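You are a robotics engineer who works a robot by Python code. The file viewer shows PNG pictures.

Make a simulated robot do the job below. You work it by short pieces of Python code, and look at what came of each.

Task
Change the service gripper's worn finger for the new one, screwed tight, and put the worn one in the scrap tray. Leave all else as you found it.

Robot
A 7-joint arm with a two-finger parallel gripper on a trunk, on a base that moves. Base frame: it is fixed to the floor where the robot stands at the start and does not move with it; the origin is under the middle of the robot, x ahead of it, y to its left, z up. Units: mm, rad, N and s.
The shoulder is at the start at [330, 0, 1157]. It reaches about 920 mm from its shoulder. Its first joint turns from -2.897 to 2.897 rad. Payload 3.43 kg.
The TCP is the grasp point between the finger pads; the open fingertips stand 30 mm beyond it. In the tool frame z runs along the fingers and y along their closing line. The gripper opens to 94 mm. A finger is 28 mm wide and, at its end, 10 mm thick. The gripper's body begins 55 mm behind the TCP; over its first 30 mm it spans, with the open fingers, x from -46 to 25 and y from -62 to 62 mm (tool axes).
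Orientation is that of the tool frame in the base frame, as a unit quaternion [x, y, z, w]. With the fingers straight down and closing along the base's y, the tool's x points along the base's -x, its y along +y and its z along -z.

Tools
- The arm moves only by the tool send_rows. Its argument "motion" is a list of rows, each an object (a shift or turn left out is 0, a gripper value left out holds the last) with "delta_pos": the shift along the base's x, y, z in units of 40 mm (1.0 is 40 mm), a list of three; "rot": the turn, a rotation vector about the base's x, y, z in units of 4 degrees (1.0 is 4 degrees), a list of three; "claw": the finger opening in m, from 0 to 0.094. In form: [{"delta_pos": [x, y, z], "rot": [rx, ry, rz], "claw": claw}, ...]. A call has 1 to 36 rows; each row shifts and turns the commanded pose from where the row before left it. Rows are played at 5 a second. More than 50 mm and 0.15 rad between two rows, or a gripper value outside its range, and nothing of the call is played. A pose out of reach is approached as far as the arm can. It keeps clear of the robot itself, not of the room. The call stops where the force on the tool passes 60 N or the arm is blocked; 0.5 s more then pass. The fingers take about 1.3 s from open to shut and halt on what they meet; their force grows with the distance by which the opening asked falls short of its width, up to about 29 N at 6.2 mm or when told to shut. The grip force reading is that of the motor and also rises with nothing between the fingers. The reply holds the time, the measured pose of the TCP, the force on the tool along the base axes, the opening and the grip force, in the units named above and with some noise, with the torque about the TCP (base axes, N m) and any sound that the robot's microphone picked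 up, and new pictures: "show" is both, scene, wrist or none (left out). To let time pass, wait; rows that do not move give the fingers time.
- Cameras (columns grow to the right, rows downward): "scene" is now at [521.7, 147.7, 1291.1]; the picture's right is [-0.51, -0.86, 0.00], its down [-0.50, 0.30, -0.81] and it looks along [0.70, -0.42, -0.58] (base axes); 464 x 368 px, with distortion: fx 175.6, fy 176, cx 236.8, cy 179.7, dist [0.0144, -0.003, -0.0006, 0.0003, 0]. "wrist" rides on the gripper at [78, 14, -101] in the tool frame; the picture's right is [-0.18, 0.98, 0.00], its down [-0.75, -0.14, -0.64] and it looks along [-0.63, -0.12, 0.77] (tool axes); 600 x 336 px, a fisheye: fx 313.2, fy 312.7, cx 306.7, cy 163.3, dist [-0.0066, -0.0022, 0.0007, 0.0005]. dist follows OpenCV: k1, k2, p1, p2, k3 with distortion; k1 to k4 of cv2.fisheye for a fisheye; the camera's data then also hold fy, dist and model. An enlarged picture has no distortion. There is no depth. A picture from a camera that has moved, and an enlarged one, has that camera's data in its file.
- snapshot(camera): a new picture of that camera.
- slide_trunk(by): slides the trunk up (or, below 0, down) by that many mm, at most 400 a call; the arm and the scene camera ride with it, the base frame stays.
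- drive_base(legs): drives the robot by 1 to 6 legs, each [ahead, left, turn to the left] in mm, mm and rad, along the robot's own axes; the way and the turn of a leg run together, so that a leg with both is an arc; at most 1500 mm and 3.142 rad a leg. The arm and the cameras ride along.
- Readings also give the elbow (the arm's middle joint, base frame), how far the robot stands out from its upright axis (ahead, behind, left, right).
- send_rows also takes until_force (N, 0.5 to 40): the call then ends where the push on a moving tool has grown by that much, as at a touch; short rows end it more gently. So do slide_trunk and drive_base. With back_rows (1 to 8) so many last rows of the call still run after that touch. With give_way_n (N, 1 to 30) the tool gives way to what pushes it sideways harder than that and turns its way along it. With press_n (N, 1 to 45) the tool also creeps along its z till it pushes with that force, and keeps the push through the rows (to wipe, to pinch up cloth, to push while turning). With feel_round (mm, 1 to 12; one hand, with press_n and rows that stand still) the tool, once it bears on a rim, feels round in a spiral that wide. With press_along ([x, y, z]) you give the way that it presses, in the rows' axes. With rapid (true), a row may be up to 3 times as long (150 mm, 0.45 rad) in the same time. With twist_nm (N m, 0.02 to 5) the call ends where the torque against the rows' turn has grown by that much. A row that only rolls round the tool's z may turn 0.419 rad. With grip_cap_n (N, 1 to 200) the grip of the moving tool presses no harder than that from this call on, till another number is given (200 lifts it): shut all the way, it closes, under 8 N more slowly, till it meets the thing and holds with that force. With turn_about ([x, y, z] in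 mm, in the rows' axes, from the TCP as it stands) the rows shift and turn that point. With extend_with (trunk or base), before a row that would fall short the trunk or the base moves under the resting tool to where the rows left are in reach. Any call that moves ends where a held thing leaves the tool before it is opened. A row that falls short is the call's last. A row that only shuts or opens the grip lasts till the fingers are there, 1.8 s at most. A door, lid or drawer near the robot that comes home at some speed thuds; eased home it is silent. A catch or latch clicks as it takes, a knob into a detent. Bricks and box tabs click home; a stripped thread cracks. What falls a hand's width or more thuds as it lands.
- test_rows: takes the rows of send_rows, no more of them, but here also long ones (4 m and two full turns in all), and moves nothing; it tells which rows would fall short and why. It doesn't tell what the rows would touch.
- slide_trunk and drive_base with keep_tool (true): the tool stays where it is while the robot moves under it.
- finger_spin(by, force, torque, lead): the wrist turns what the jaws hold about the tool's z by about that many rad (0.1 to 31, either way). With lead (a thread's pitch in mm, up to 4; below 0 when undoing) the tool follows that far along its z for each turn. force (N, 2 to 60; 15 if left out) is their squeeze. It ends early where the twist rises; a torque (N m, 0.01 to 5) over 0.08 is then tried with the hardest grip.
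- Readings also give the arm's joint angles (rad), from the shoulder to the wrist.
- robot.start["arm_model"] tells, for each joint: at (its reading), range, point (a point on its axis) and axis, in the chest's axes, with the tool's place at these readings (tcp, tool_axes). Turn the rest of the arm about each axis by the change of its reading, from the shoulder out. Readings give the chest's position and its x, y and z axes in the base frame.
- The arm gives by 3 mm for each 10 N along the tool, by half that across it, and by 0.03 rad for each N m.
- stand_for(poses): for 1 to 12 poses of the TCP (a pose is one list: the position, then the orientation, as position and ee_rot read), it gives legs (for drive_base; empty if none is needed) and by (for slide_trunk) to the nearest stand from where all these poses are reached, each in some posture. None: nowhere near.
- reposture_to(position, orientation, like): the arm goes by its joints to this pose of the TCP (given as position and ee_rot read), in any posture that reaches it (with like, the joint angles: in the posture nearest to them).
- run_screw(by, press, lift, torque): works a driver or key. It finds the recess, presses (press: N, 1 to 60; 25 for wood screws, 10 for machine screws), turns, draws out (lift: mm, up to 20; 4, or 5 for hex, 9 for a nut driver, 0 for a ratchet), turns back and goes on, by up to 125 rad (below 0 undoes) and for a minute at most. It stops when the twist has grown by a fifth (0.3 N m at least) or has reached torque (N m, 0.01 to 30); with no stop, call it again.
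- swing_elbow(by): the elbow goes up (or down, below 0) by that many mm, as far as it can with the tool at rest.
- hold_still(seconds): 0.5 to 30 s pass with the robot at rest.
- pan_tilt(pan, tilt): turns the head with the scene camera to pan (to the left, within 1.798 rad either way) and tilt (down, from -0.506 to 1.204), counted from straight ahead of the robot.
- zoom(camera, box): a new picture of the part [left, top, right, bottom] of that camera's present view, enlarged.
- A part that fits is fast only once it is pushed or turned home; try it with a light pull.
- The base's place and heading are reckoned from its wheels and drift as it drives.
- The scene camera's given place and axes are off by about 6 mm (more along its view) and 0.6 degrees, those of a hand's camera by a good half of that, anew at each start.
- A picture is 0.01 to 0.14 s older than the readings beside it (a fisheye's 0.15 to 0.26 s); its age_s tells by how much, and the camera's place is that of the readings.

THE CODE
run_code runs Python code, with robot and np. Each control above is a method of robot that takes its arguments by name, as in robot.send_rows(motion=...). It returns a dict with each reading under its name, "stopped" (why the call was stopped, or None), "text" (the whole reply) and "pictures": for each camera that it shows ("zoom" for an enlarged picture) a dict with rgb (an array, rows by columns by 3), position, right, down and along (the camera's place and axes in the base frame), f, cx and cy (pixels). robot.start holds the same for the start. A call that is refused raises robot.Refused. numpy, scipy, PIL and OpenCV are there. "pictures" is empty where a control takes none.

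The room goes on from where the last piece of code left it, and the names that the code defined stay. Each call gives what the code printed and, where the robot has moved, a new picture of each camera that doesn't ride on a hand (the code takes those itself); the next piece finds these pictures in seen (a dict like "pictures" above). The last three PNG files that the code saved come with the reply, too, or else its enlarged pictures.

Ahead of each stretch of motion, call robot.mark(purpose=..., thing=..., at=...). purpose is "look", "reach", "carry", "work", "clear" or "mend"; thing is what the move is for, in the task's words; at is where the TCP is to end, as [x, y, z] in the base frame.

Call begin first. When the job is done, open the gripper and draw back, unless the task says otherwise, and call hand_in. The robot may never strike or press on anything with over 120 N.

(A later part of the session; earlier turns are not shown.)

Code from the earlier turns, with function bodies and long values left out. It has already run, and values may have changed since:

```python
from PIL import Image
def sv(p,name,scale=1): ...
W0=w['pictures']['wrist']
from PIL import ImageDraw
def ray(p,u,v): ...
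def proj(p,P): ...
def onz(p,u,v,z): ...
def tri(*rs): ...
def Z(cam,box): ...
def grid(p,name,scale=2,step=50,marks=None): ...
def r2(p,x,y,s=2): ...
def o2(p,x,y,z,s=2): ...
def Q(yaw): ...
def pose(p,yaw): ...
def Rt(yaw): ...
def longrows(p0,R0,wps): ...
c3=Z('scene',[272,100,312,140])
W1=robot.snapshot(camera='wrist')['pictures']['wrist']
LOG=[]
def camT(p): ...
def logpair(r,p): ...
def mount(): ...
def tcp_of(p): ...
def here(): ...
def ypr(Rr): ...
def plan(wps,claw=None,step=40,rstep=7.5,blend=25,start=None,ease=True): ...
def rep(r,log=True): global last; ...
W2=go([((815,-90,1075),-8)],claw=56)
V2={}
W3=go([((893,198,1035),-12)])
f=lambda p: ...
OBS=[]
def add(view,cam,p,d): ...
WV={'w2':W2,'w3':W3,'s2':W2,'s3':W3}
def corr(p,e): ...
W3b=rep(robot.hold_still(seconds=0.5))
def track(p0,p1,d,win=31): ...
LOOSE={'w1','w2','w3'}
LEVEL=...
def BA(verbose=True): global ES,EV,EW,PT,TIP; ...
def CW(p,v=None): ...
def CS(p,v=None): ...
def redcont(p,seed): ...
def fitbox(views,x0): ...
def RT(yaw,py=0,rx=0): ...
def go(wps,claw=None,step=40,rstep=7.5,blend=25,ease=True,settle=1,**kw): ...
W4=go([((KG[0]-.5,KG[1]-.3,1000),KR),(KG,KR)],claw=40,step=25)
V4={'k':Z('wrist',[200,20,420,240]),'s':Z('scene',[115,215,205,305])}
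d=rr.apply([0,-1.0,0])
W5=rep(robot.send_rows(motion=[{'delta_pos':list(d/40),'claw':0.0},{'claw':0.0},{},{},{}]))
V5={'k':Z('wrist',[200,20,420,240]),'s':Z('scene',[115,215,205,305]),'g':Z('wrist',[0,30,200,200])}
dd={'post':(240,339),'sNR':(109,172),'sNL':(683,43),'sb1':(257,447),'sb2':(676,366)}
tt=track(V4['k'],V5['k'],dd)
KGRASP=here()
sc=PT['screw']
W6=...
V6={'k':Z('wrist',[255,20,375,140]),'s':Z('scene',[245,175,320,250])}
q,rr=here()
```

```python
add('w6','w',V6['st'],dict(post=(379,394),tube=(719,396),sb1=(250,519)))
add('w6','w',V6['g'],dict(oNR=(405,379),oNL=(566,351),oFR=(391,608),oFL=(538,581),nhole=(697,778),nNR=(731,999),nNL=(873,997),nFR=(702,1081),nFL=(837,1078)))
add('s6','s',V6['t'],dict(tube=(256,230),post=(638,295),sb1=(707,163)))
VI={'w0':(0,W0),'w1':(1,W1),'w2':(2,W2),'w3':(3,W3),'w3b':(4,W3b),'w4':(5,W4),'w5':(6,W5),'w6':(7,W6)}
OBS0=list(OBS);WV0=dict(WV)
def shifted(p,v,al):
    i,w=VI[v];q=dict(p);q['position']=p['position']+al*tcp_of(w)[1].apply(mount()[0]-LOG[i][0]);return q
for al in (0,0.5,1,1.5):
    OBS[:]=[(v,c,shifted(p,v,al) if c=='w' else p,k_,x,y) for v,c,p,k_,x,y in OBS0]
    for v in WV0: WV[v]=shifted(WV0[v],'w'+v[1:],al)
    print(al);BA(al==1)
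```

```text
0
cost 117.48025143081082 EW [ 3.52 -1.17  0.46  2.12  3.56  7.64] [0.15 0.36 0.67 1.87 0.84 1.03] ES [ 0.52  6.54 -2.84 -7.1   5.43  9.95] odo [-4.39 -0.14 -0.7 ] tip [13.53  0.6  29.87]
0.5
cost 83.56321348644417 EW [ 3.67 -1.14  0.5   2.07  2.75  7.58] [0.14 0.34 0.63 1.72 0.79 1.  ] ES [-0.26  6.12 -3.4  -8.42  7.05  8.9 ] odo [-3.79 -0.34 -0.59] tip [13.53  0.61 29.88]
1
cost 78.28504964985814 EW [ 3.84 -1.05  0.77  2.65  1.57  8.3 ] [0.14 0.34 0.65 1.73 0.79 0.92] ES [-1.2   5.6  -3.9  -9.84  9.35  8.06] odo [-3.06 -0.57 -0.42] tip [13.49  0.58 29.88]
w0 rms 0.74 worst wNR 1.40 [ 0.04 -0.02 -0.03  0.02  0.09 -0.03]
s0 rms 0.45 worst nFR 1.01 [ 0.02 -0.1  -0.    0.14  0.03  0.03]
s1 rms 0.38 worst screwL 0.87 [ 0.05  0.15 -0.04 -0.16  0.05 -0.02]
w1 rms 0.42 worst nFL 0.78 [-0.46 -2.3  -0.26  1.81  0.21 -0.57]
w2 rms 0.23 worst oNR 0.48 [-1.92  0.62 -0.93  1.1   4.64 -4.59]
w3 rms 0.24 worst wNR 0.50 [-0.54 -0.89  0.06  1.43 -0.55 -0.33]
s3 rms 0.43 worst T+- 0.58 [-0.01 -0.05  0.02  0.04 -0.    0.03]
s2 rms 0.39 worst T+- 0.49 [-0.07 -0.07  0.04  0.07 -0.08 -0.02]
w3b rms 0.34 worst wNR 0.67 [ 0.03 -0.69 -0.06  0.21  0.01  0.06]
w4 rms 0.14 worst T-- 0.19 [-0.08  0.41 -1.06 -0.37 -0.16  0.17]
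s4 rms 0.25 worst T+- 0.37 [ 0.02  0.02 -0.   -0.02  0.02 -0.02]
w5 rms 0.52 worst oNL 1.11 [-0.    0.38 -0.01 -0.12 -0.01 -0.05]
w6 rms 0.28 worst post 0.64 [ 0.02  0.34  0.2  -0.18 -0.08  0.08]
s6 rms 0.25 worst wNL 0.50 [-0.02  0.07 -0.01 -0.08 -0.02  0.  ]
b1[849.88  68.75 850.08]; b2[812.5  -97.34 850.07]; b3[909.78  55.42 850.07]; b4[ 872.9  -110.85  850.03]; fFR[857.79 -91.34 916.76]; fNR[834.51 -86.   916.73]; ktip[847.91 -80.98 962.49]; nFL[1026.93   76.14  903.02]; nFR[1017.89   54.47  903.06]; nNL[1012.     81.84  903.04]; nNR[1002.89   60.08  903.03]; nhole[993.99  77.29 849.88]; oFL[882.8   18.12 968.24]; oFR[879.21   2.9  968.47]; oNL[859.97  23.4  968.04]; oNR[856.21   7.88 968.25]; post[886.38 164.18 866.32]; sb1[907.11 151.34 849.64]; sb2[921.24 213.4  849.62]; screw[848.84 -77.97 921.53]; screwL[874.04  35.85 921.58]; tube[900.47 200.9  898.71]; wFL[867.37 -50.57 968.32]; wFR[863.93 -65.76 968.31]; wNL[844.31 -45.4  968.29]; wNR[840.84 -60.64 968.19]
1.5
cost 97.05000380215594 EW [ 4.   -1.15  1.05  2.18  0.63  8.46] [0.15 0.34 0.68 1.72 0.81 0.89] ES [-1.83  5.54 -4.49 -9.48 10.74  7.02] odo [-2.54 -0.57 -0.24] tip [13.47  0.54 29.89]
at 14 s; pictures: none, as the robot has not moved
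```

```python
OBS[:]=[(v,c,shifted(p,v,.8) if c=='w' else p,k_,x,y) for v,c,p,k_,x,y in OBS0]
for v in WV0: WV[v]=shifted(WV0[v],'w'+v[1:],.8)
BA(False)
print('head dia',np.linalg.norm(o2(CW(V6['k']),444,260,921.7)-o2(CW(V6['k']),553,260,921.7)))
n_=CW(shifted(V2['n'],'w2',.8),'w2');zt=PT['nhole'][2];c_=o2(n_,446,311,zt);print('foot corner',c_,[ (z,proj(n_,[c_[0],c_[1],zt-z])*2) for z in (10,12,14)])
q,rr=here();d=PT['screw']+[0,0,5]-PT['ktip'];print(d)
W7=go([(q+d*[1,1,.5],None),(q+d,None)],step=15,settle=3)
V7={'k':Z('wrist',[275,30,345,100]),'s':Z('scene',[258,213,298,250])}
grid(V7['k'],'a.png');grid(V7['s'],'b.png')
Image.fromarray(c3['rgb'][60:240,200:380]).resize((1080,1080),Image.BICUBIC).save('c.png')
```

```text
cost 76.76298676034556 EW [ 3.78 -1.08  0.64  2.46  2.04  7.95] [0.14 0.34 0.64 1.72 0.78 0.95] ES [-0.83  5.75 -3.69 -9.48  8.45  8.36] odo [-3.35 -0.47 -0.5 ] tip [13.5   0.6  29.88]
head dia 9.55594459841557
foot corner [979.37  70.41 850.37] [(10, array([[398.73, 255.77]])), (12, array([[389.61, 245.1 ]])), (14, array([[380.56, 234.51]]))]
[  0.9    3.02 -35.86]
clock: 15.4 | position: [848.3, -76.2, 1038.4] | ft_force: [-0.2, 0.0, -0.3] | mean force: [0.25, 0.06, -0.85] | ft_torque: [-0.01, -0.01, -0.01] | width: 21.5 | gripper_force: 29.3 | joint angles: [1.25, 1.702, -1.337, 2.382, 1.827, -1.635, 1.379] | joints allow a turn about the tool's z of: [1.745, -4.363] | chest position: [473.4, 1.0, 1156.6]
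  stopped: None  tcp [ 849.33  -76.71 1038.69] ypr [-12.68  -0.22  -0.07]
at 15 s; pictures: scene, a.png, b.png, c.png
```

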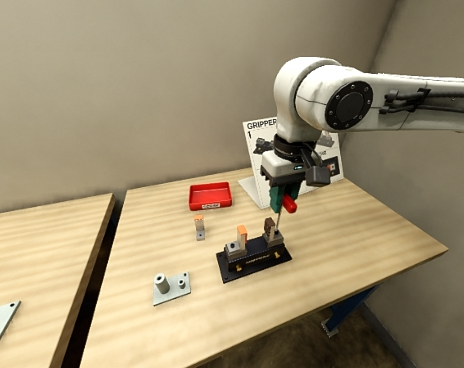

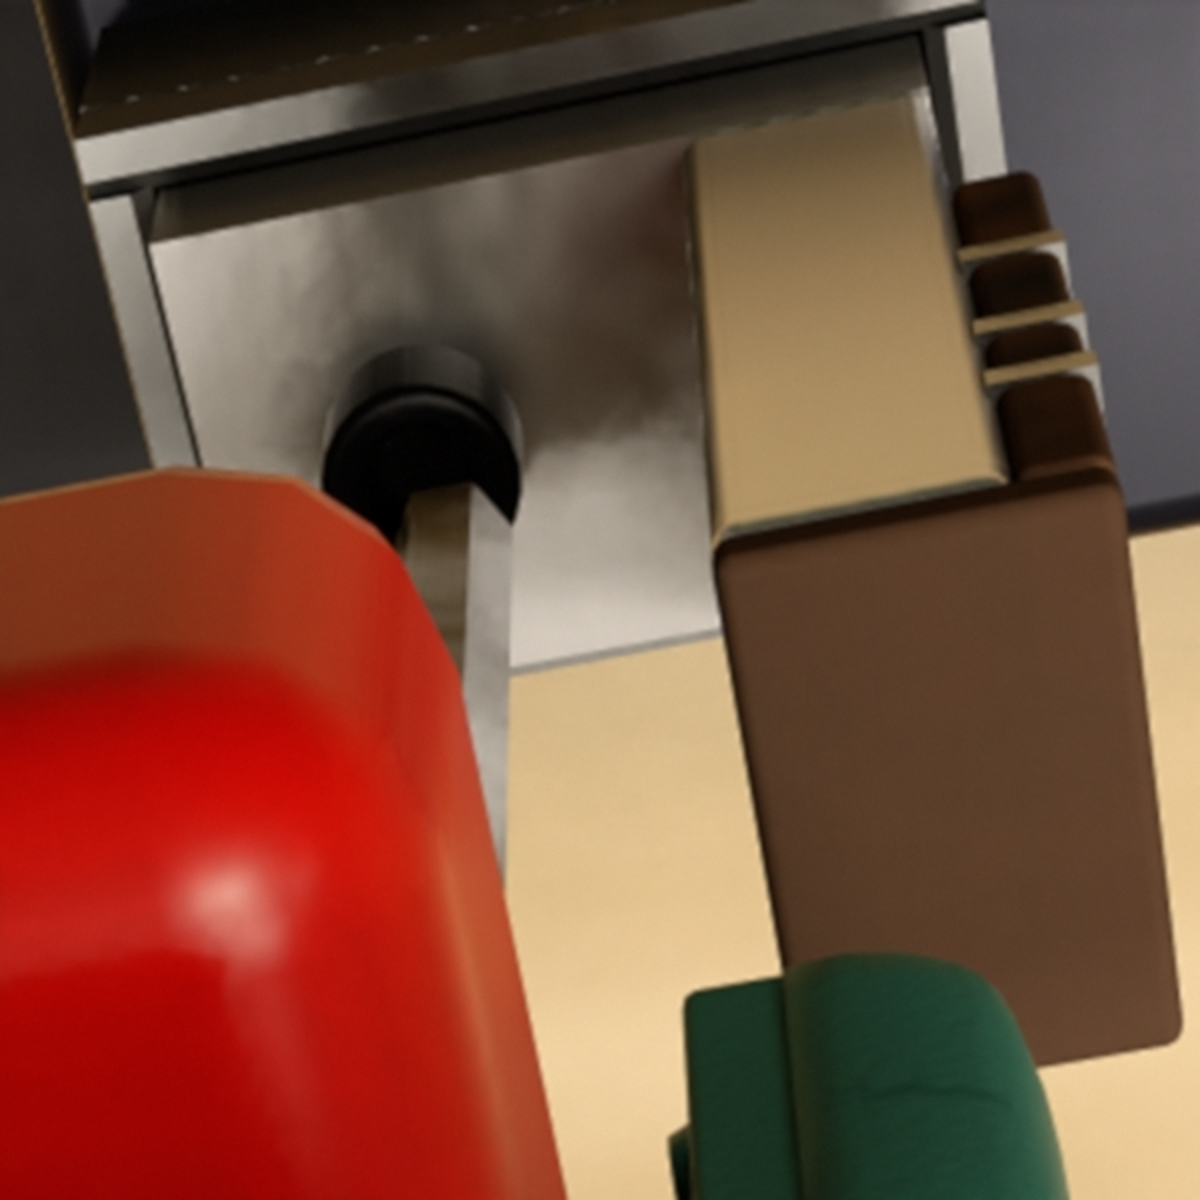

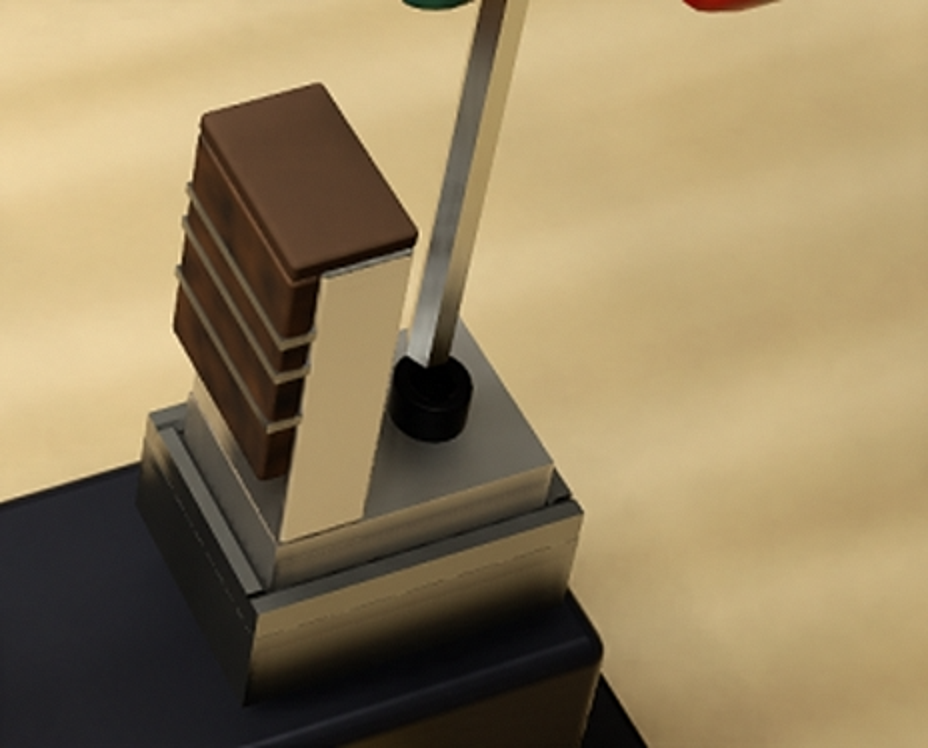

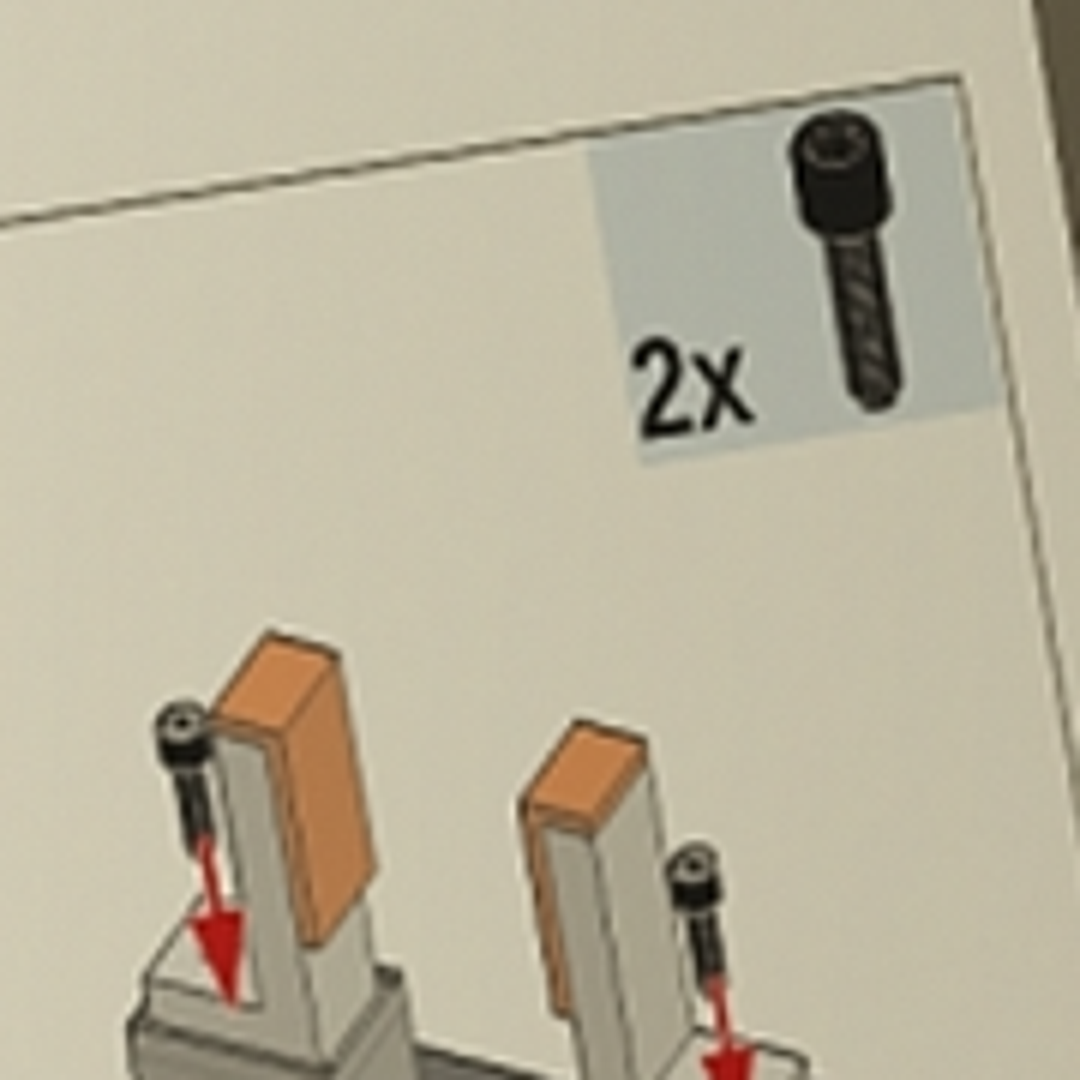

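```python
a_=CW(V7['k']);b_=CS(V7['s'])
t_=tri(r2(a_,452,534),r2(b_,430,353));h_=tri(r2(a_,422,488),r2(b_,433,383));print(t_,h_)
d=h_[0]-t_[0];d[2]=0;print(d)
q,rr=here()
robot.mark(purpose='work',thing="worn finger's screw",at=list(q+d-[0,0,5]))
rep(robot.send_rows(motion=[{'delta_pos':list(d/40)}]),False)
r=robot.run_screw(by=-29,press=10,lift=5);W8=rep(r)
V8={'k':Z('wrist',[265,20,365,120]),'s':Z('scene',[258,213,298,250])}
grid(V8['k'],'a.png');grid(V8['s'],'b.png')
```

```text
(array([850.4 , -77.15, 926.68]), [0.52, 0.52]) (array([850.13, -78.65, 920.01]), [0.43, 0.43])
[-0.27 -1.49  0.  ]
clock: 15.8 | position: [847.2, -77.7, 1039.5] | ft_force: [0.2, 0.0, -0.6] | ft_torque: [0.01, 0.0, -0.02] | width: 21.5 | gripper_force: 29.5 | joint angles: [1.253, 1.702, -1.335, 2.382, 1.829, -1.637, 1.377] | joints allow a turn about the tool's z of: [1.745, -4.363] | chest position: [473.3, 1.0, 1156.6]
  stopped: None  tcp [ 848.42  -76.61 1039.48] ypr [-12.66  -0.16  -0.19]
clock: 79.8 | position: [849.6, -77.2, 1039.6] | ft_force: [0.7, -0.8, -0.6] | ft_torque: [-0.01, -0.03, 0.02] | width: 21.5 | gripper_force: 29.4 | joint angles: [1.182, 1.44, -1.185, 2.377, 1.768, -1.932, -2.34] | chest position: [473.4, 1.0, 1156.5] | turned: -16.65
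  stopped: None  tcp [ 851.61  -77.29 1039.18] ypr [-156.62    0.26   -0.04]
at 80 s; pictures: scene, a.png, b.png
```

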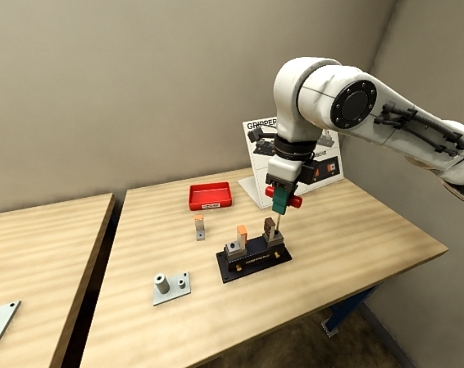

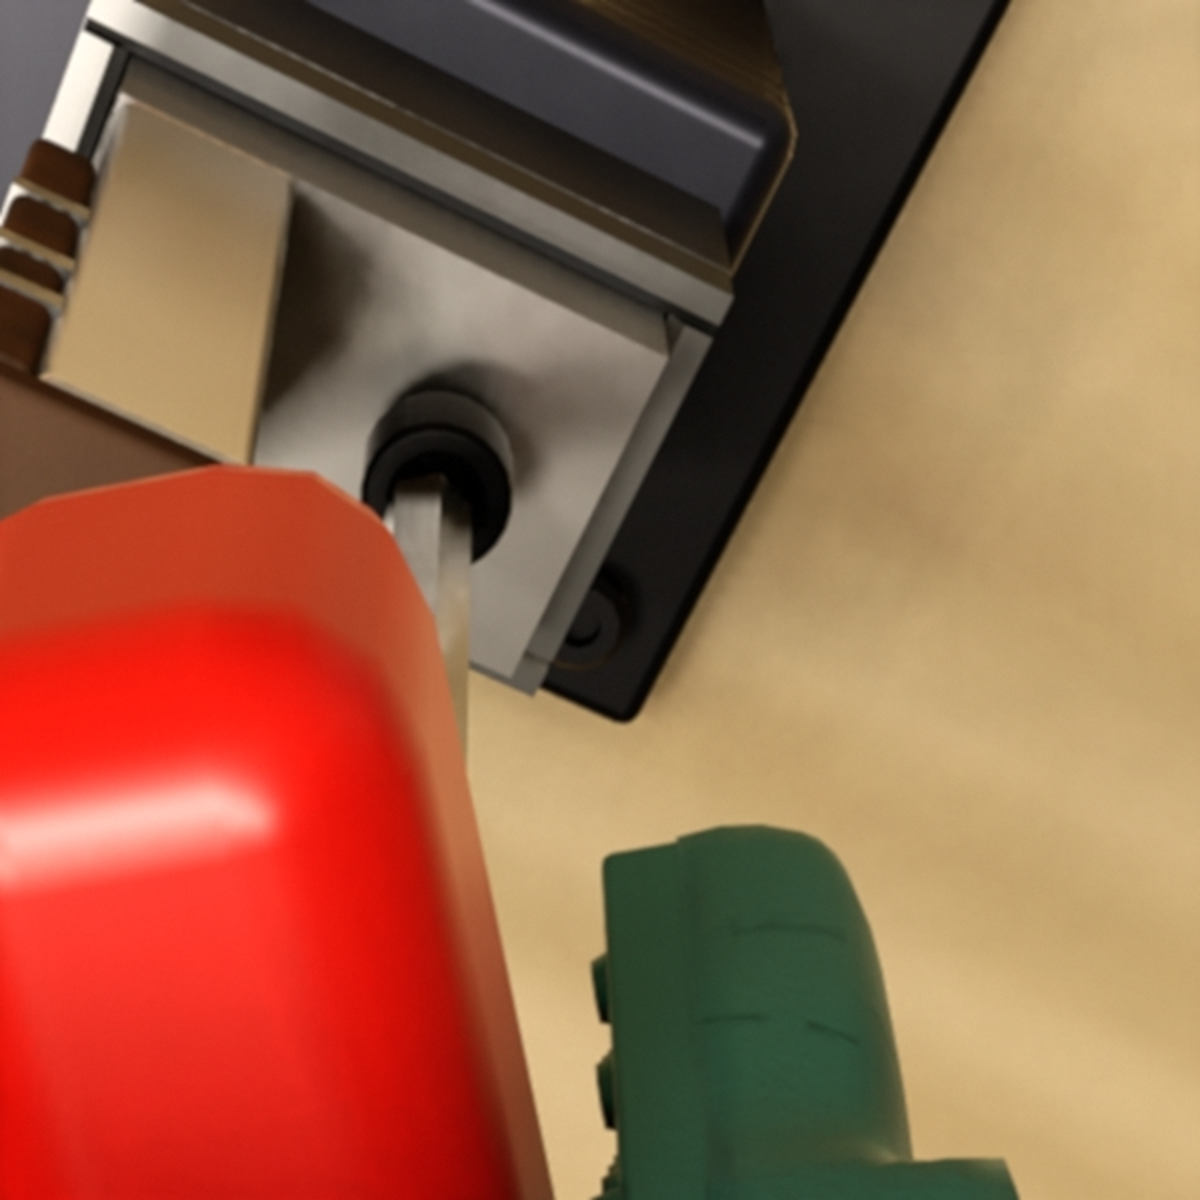

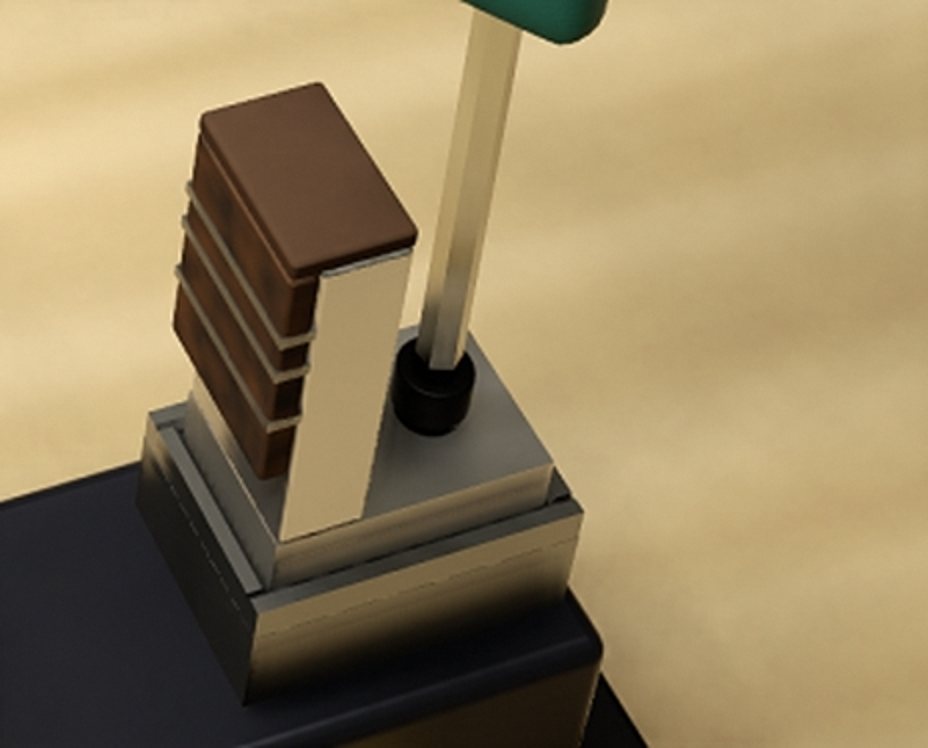

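```python
r=robot.run_screw(by=-13,press=10,lift=5);W9=rep(r)
V9={'k':Z('wrist',[265,20,365,120]),'s':Z('scene',[258,213,298,250])}
grid(V9['k'],'a.png');grid(V9['s'],'b.png')
print(2*proj(CS(V9['s']),[PT['screw']+[0,0,h] for h in range(0,7)]))
```

```text
clock: 133.9 | position: [849.5, -76.2, 1035.8] | ft_force: [-0.4, 0.1, -0.2] | ft_torque: [-0.05, -0.04, 0.0] | width: 21.5 | gripper_force: 29.6 | joint angles: [1.269, 1.829, -1.415, 2.382, 1.859, -1.494, 0.517] | chest position: [473.4, 1.0, 1157.0] | turned: -12.985
  stopped: None  tcp [ 849.91  -76.74 1037.22] ypr [34.84 -0.07 -0.31]
[[431.32 383.03]
 [432.37 377.92]
 [433.42 372.8 ]
 [434.48 367.67]
 [435.54 362.52]
 [436.61 357.36]
 [437.67 352.18]]
at 134 s; pictures: scene, a.png, b.png
```

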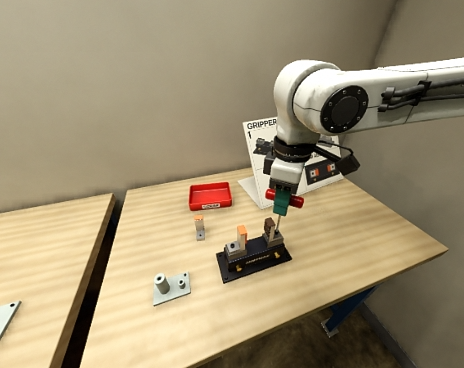

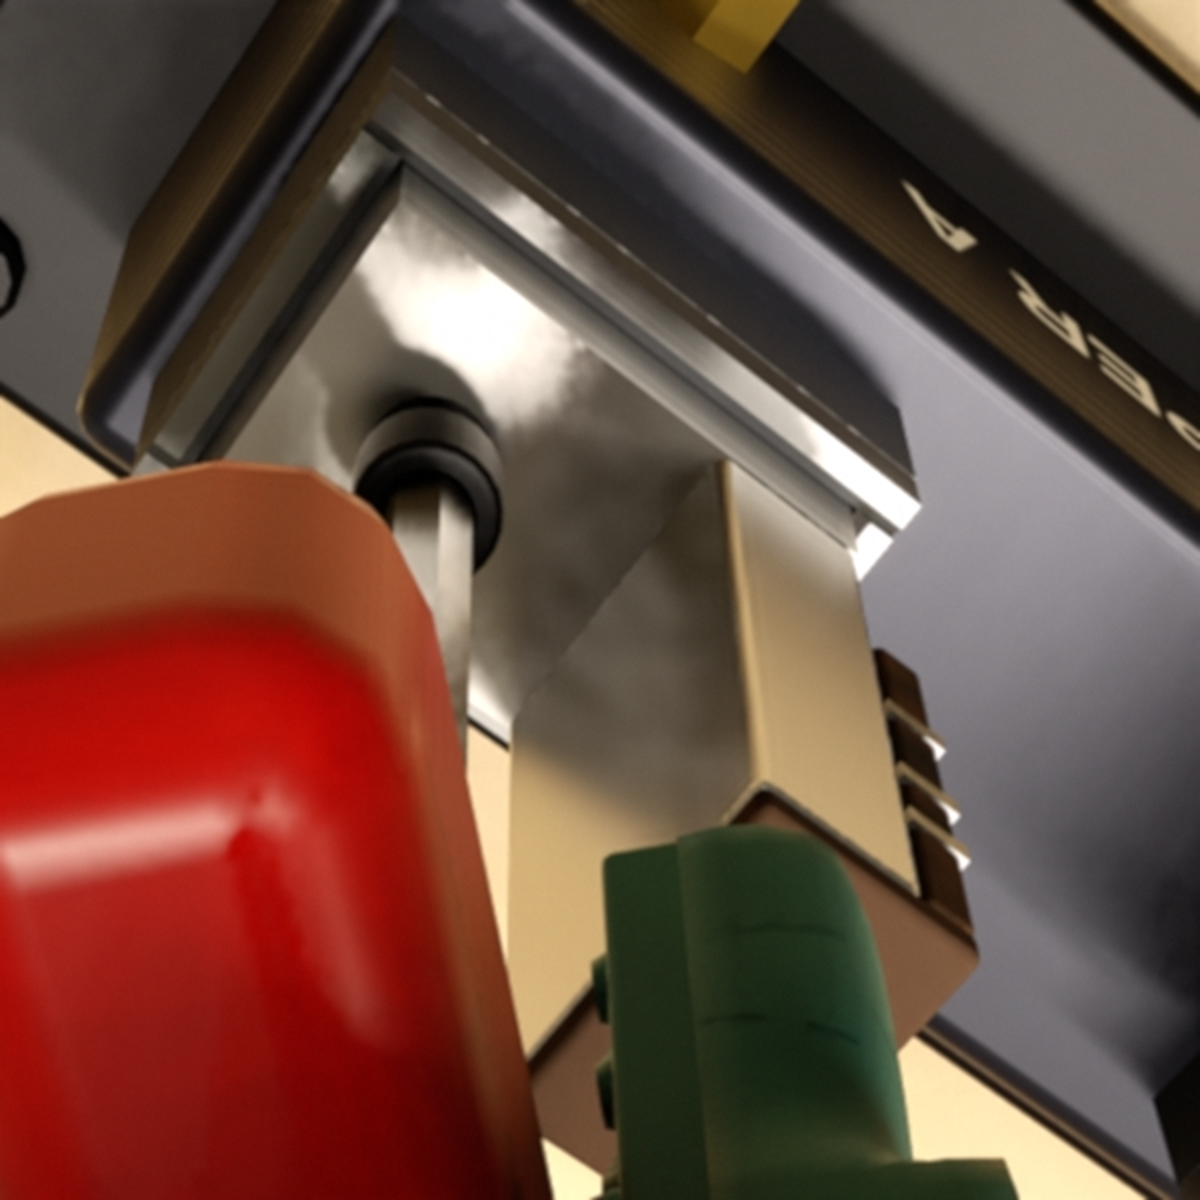

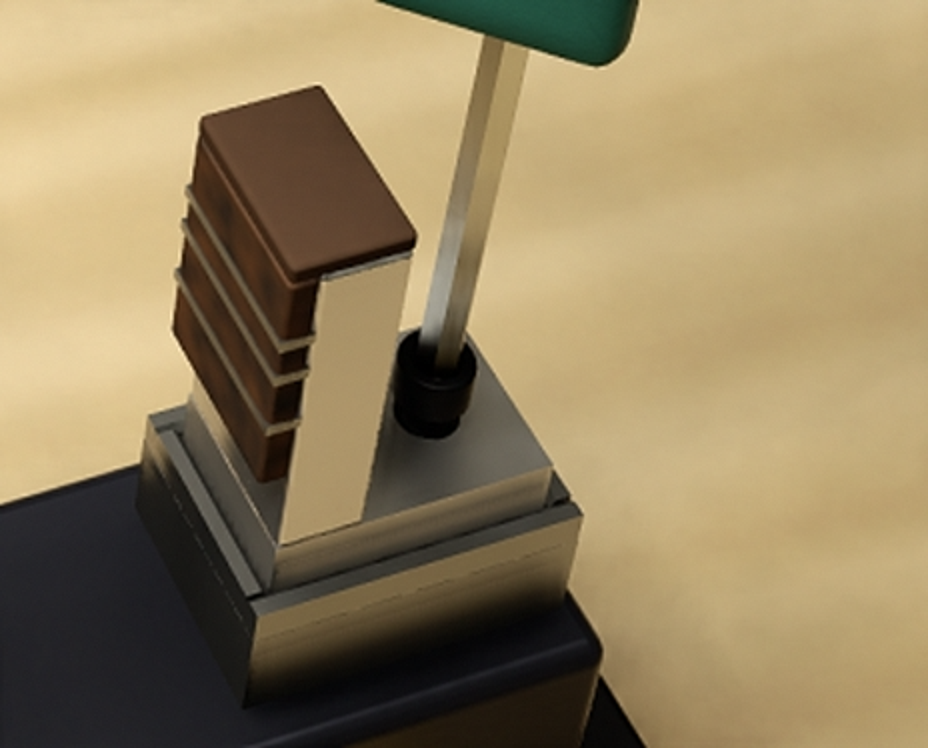

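```python
def crop(p,box,s=8,gam=.45,circ=None):
    a=(255*(p['rgb'][box[1]:box[3],box[0]:box[2]]/255.)**gam).astype(np.uint8)
    im=Image.fromarray(a).resize((a.shape[1]*s,a.shape[0]*s),Image.BICUBIC)
    if circ is not None:
        d=ImageDraw.Draw(im)
        for u,v in proj(p,circ):
            x=(u-box[0]+.5)*s;y=(v-box[1]+.5)*s;d.ellipse([x-1.2,y-1.2,x+1.2,y+1.2],fill=(0,255,255))
    return im
def ring(c,r,n=24): return [np.array(c)+[r*np.cos(t),r*np.sin(t),0] for t in np.linspace(0,2*np.pi,n,endpoint=False)]
def cat(ims,name):
    o=Image.new('RGB',(sum(i.width for i in ims),max(i.height for i in ims)));x=0
    for i in ims:o.paste(i,(x,0));x+=i.width
    o.save(name)
c0=o2(CS(V7['s']),433,382.5,921.6)
cat([crop(CS(V['s']),(190,155,245,230),circ=ring(c0+[0,0,h],4.85)+ring(c0+[0,0,h-5.6],4.85)) for V,h in ((V7,0),(V8,2.65),(V9,4.72))],'a.png')
```

```text
at 134 s; pictures: a.png
```

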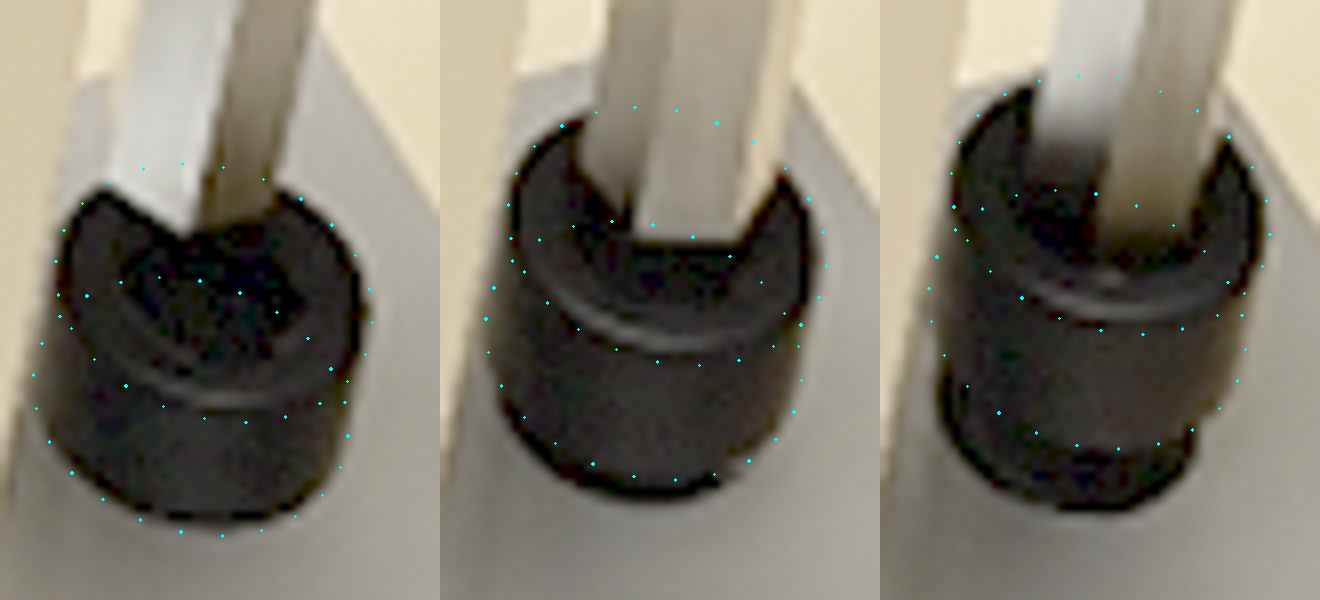

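```python
r=robot.run_screw(by=-11,press=10,lift=5);W10=rep(r)
V10={'k':Z('wrist',[265,20,365,120]),'s':Z('scene',[258,213,298,250])}
grid(V10['k'],'a.png');grid(V10['s'],'b.png')
cat([crop(CS(V['s']),(190,150,245,230),circ=ring(c0+[0,0,h],4.85)+ring(c0+[0,0,h-5.6],4.85)) for V,h in ((V9,4.72),(V10,4.72-r['turned']/2/np.pi))],'c.png')
```

```text
clock: 145.2 | position: [849.5, -76.2, 1034.5] | ft_force: [-1.8, 1.3, 0.8] | ft_torque: [-0.02, -0.01, -0.62] | width: 22.8 | gripper_force: 29.1 | joint angles: [1.269, 1.803, -1.407, 2.381, 1.847, -1.51, 0.438] | chest position: [473.3, 1.0, 1157.0] | turned: -3.089 | stopped: the grip bears no more twist
  stopped: the grip bears no more twist  tcp [ 849.4   -76.58 1034.77] ypr [39.39 -0.11  0.1 ]
at 145 s; pictures: scene, a.png, b.png, c.png
```

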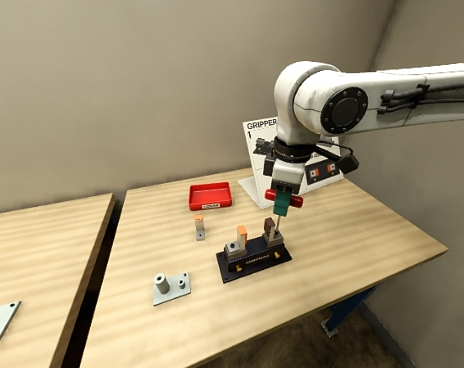

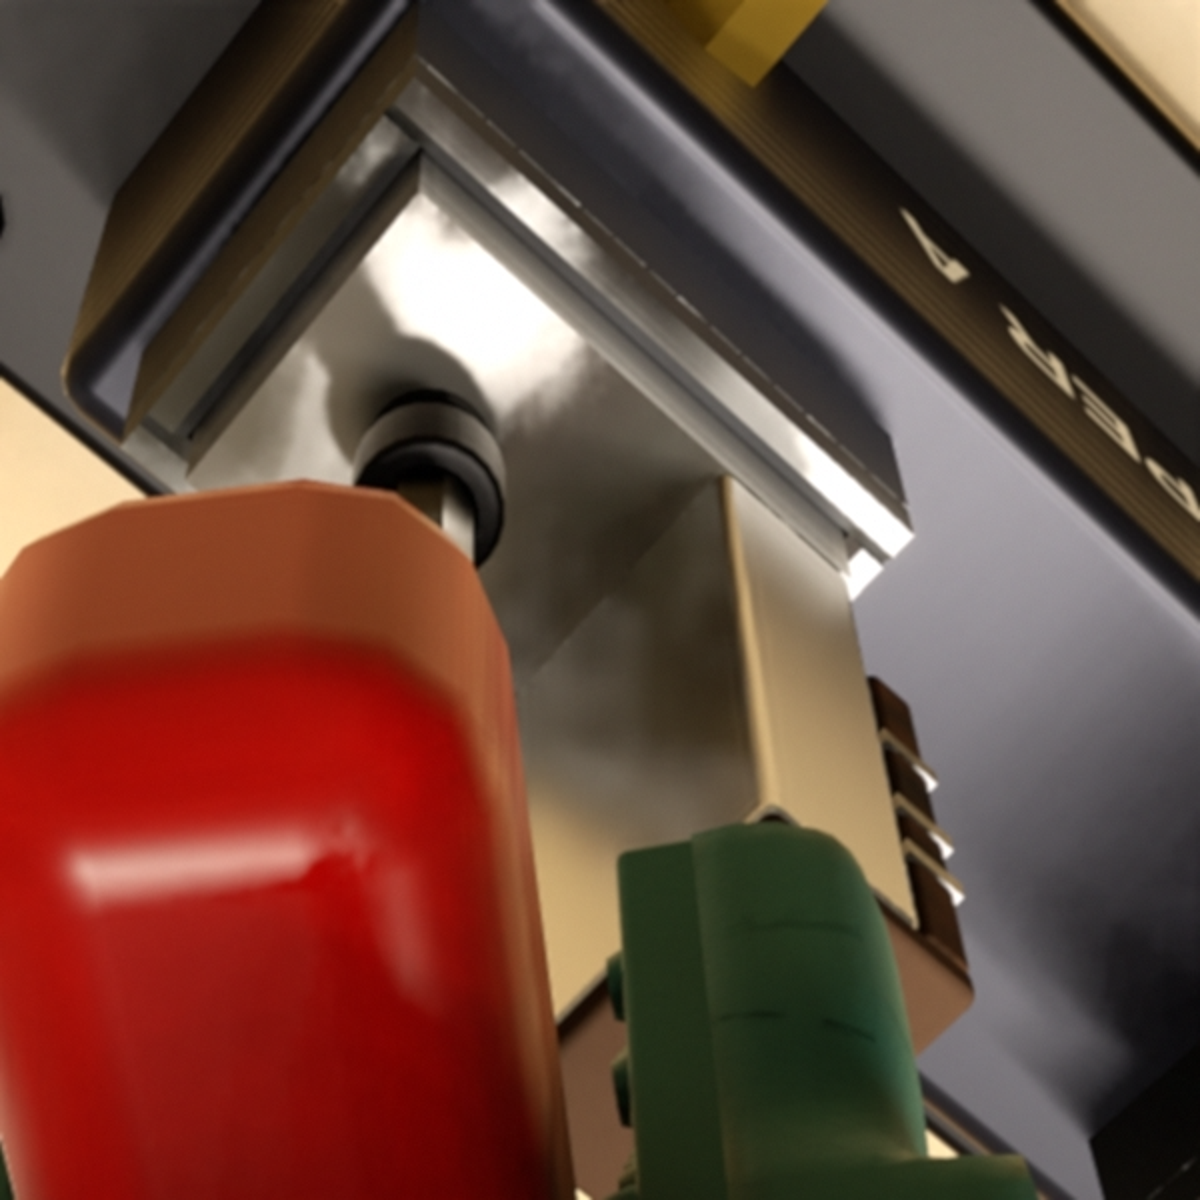

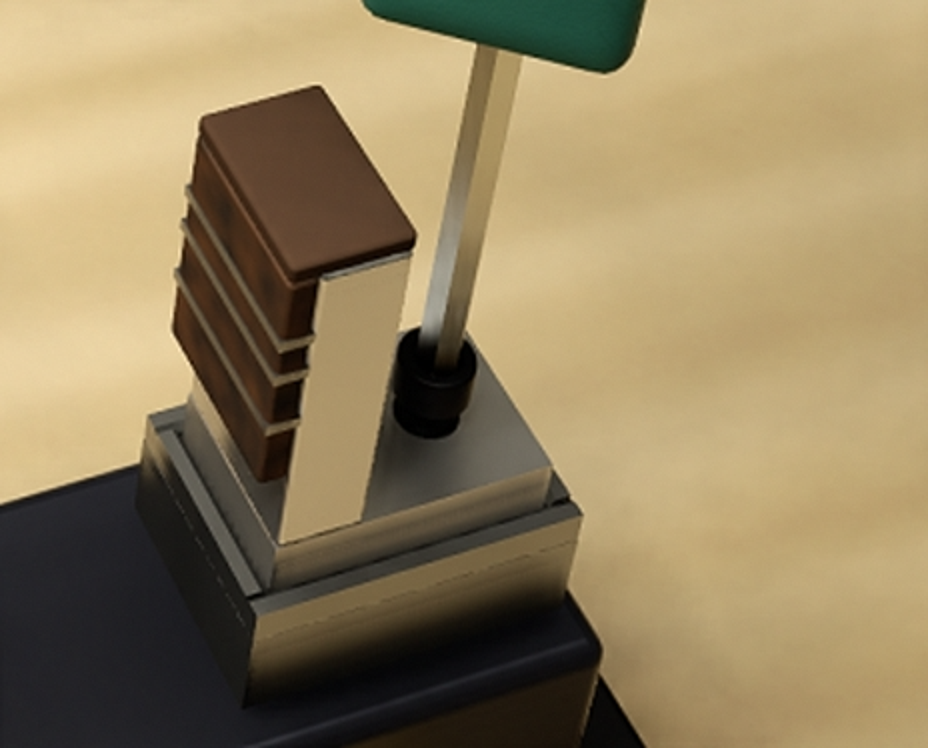

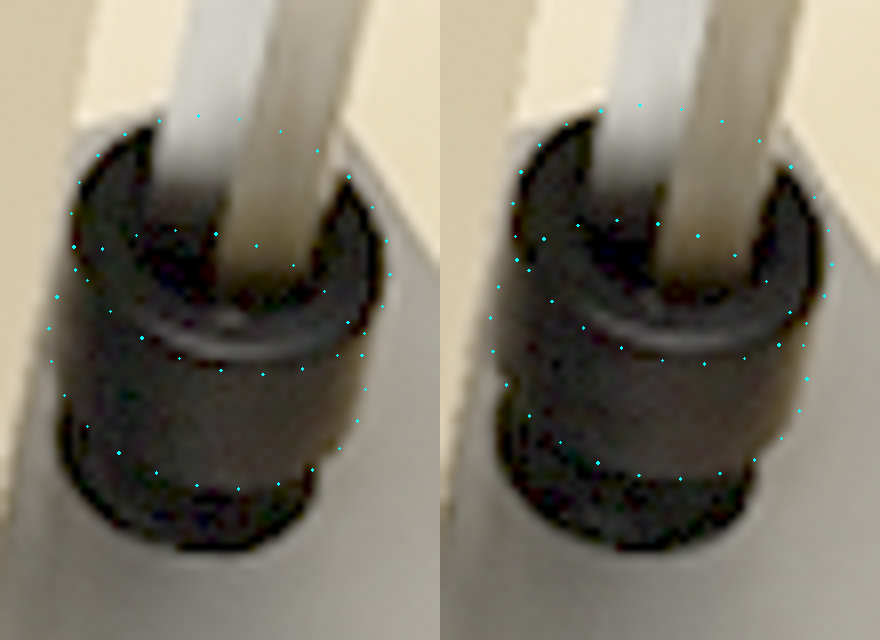

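```python
q,rr=here()
robot.mark(purpose='work',thing="worn finger's screw",at=list(q))
rep(robot.send_rows(motion=[{'rot':[0,0,-1]},{'rot':[0,0,-1]},{},{},{}]))
V11={'k':Z('wrist',[265,20,365,120]),'s':Z('scene',[258,213,298,250])}
grid(V11['k'],'a.png');grid(V11['s'],'b.png')
```

```text
clock: 146.3 | position: [849.5, -76.7, 1034.6] | ft_force: [0.0, 0.8, -2.9] | mean force: [0.3, 1.08, -2.25] | ft_torque: [0.12, -0.07, -0.04] | width: 21.7 | gripper_force: 29.2 | joint angles: [1.274, 1.822, -1.415, 2.381, 1.854, -1.487, 0.546] | joints allow a turn about the tool's z of: [2.269, -3.665] | chest position: [473.5, 1.1, 1157.1]
  stopped: None  tcp [ 850.55  -77.74 1035.26] ypr [32.63 -0.16  0.28]
at 146 s; pictures: scene, a.png, b.png
```

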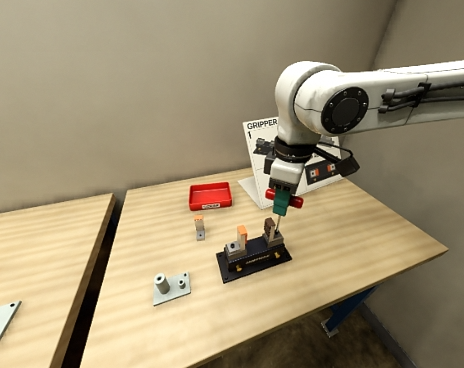

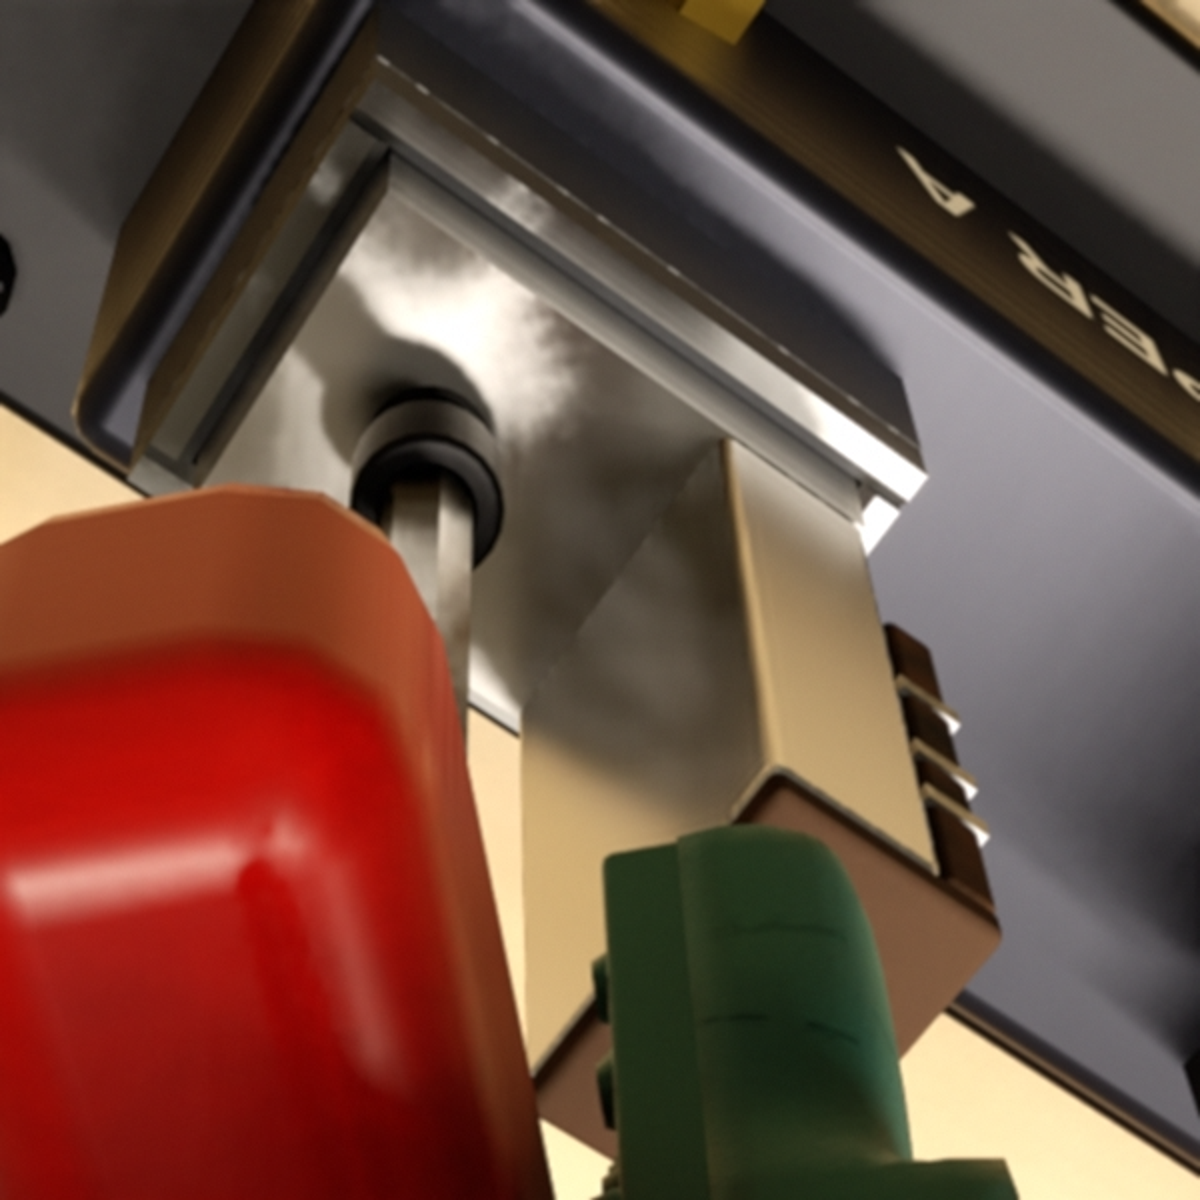

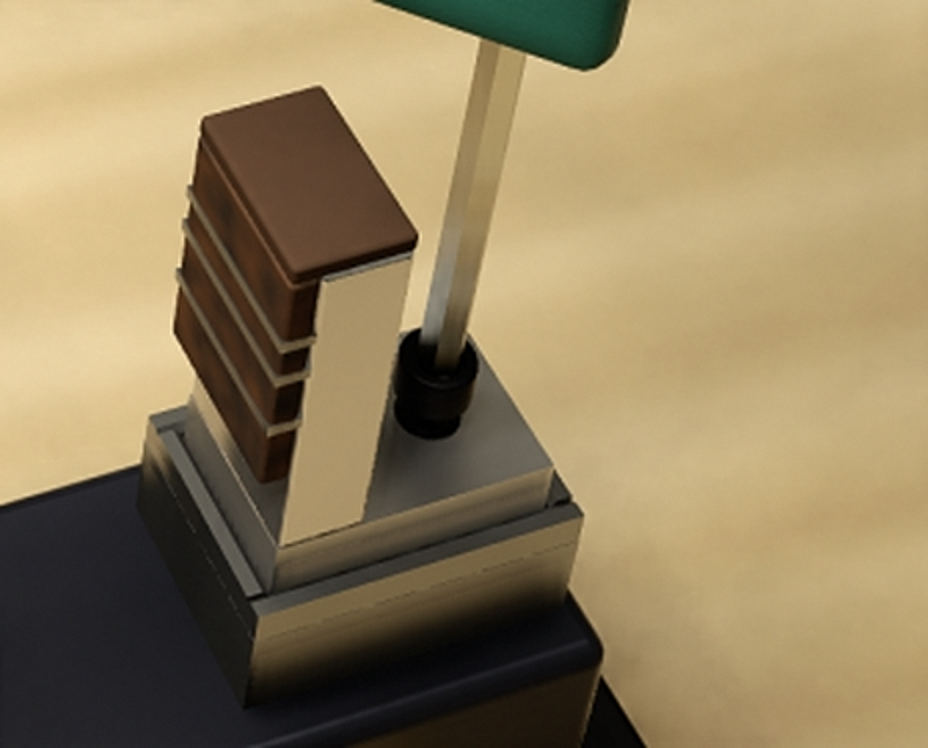

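```python
q,rr=here()
robot.mark(purpose='carry',thing='hex key',at=list(KGRASP[0]))
W12=go([(q+[0,0,12],None),(q+[0,-2,45],RT(20))],step=15,blend=8,settle=3)
V12={'k':Z('wrist',[270,10,370,110]),'s':Z('scene',[258,208,303,250])}
grid(V12['k'],'a.png');grid(V12['s'],'b.png')
V12['s2']=Z('scene',[258,213,298,250])
cat([crop(CS(p),(190,150,245,230),circ=ring(c0+[0,0,h],4.85)+ring(c0+[0,0,h-5.6],4.85)) for p,h in ((V11['s'],5.2),(V12['s2'],5.2))],'c.png')
```

```text
clock: 148.2 | position: [849.4, -82.1, 1081.2] | ft_force: [0.2, 0.3, -0.5] | mean force: [0.05, 0.27, -0.49] | ft_torque: [0.0, 0.02, 0.03] | width: 21.7 | gripper_force: 28.6 | joint angles: [1.29, 1.902, -1.314, 2.33, 1.983, -1.524, 0.726] | joints allow a turn about the tool's z of: [1.047, -3.84] | chest position: [473.4, 1.0, 1157.1]
  stopped: None  tcp [ 849.92  -80.81 1081.07] ypr [19.98  0.01 -0.27]
at 148 s; pictures: scene, a.png, b.png, c.png
```

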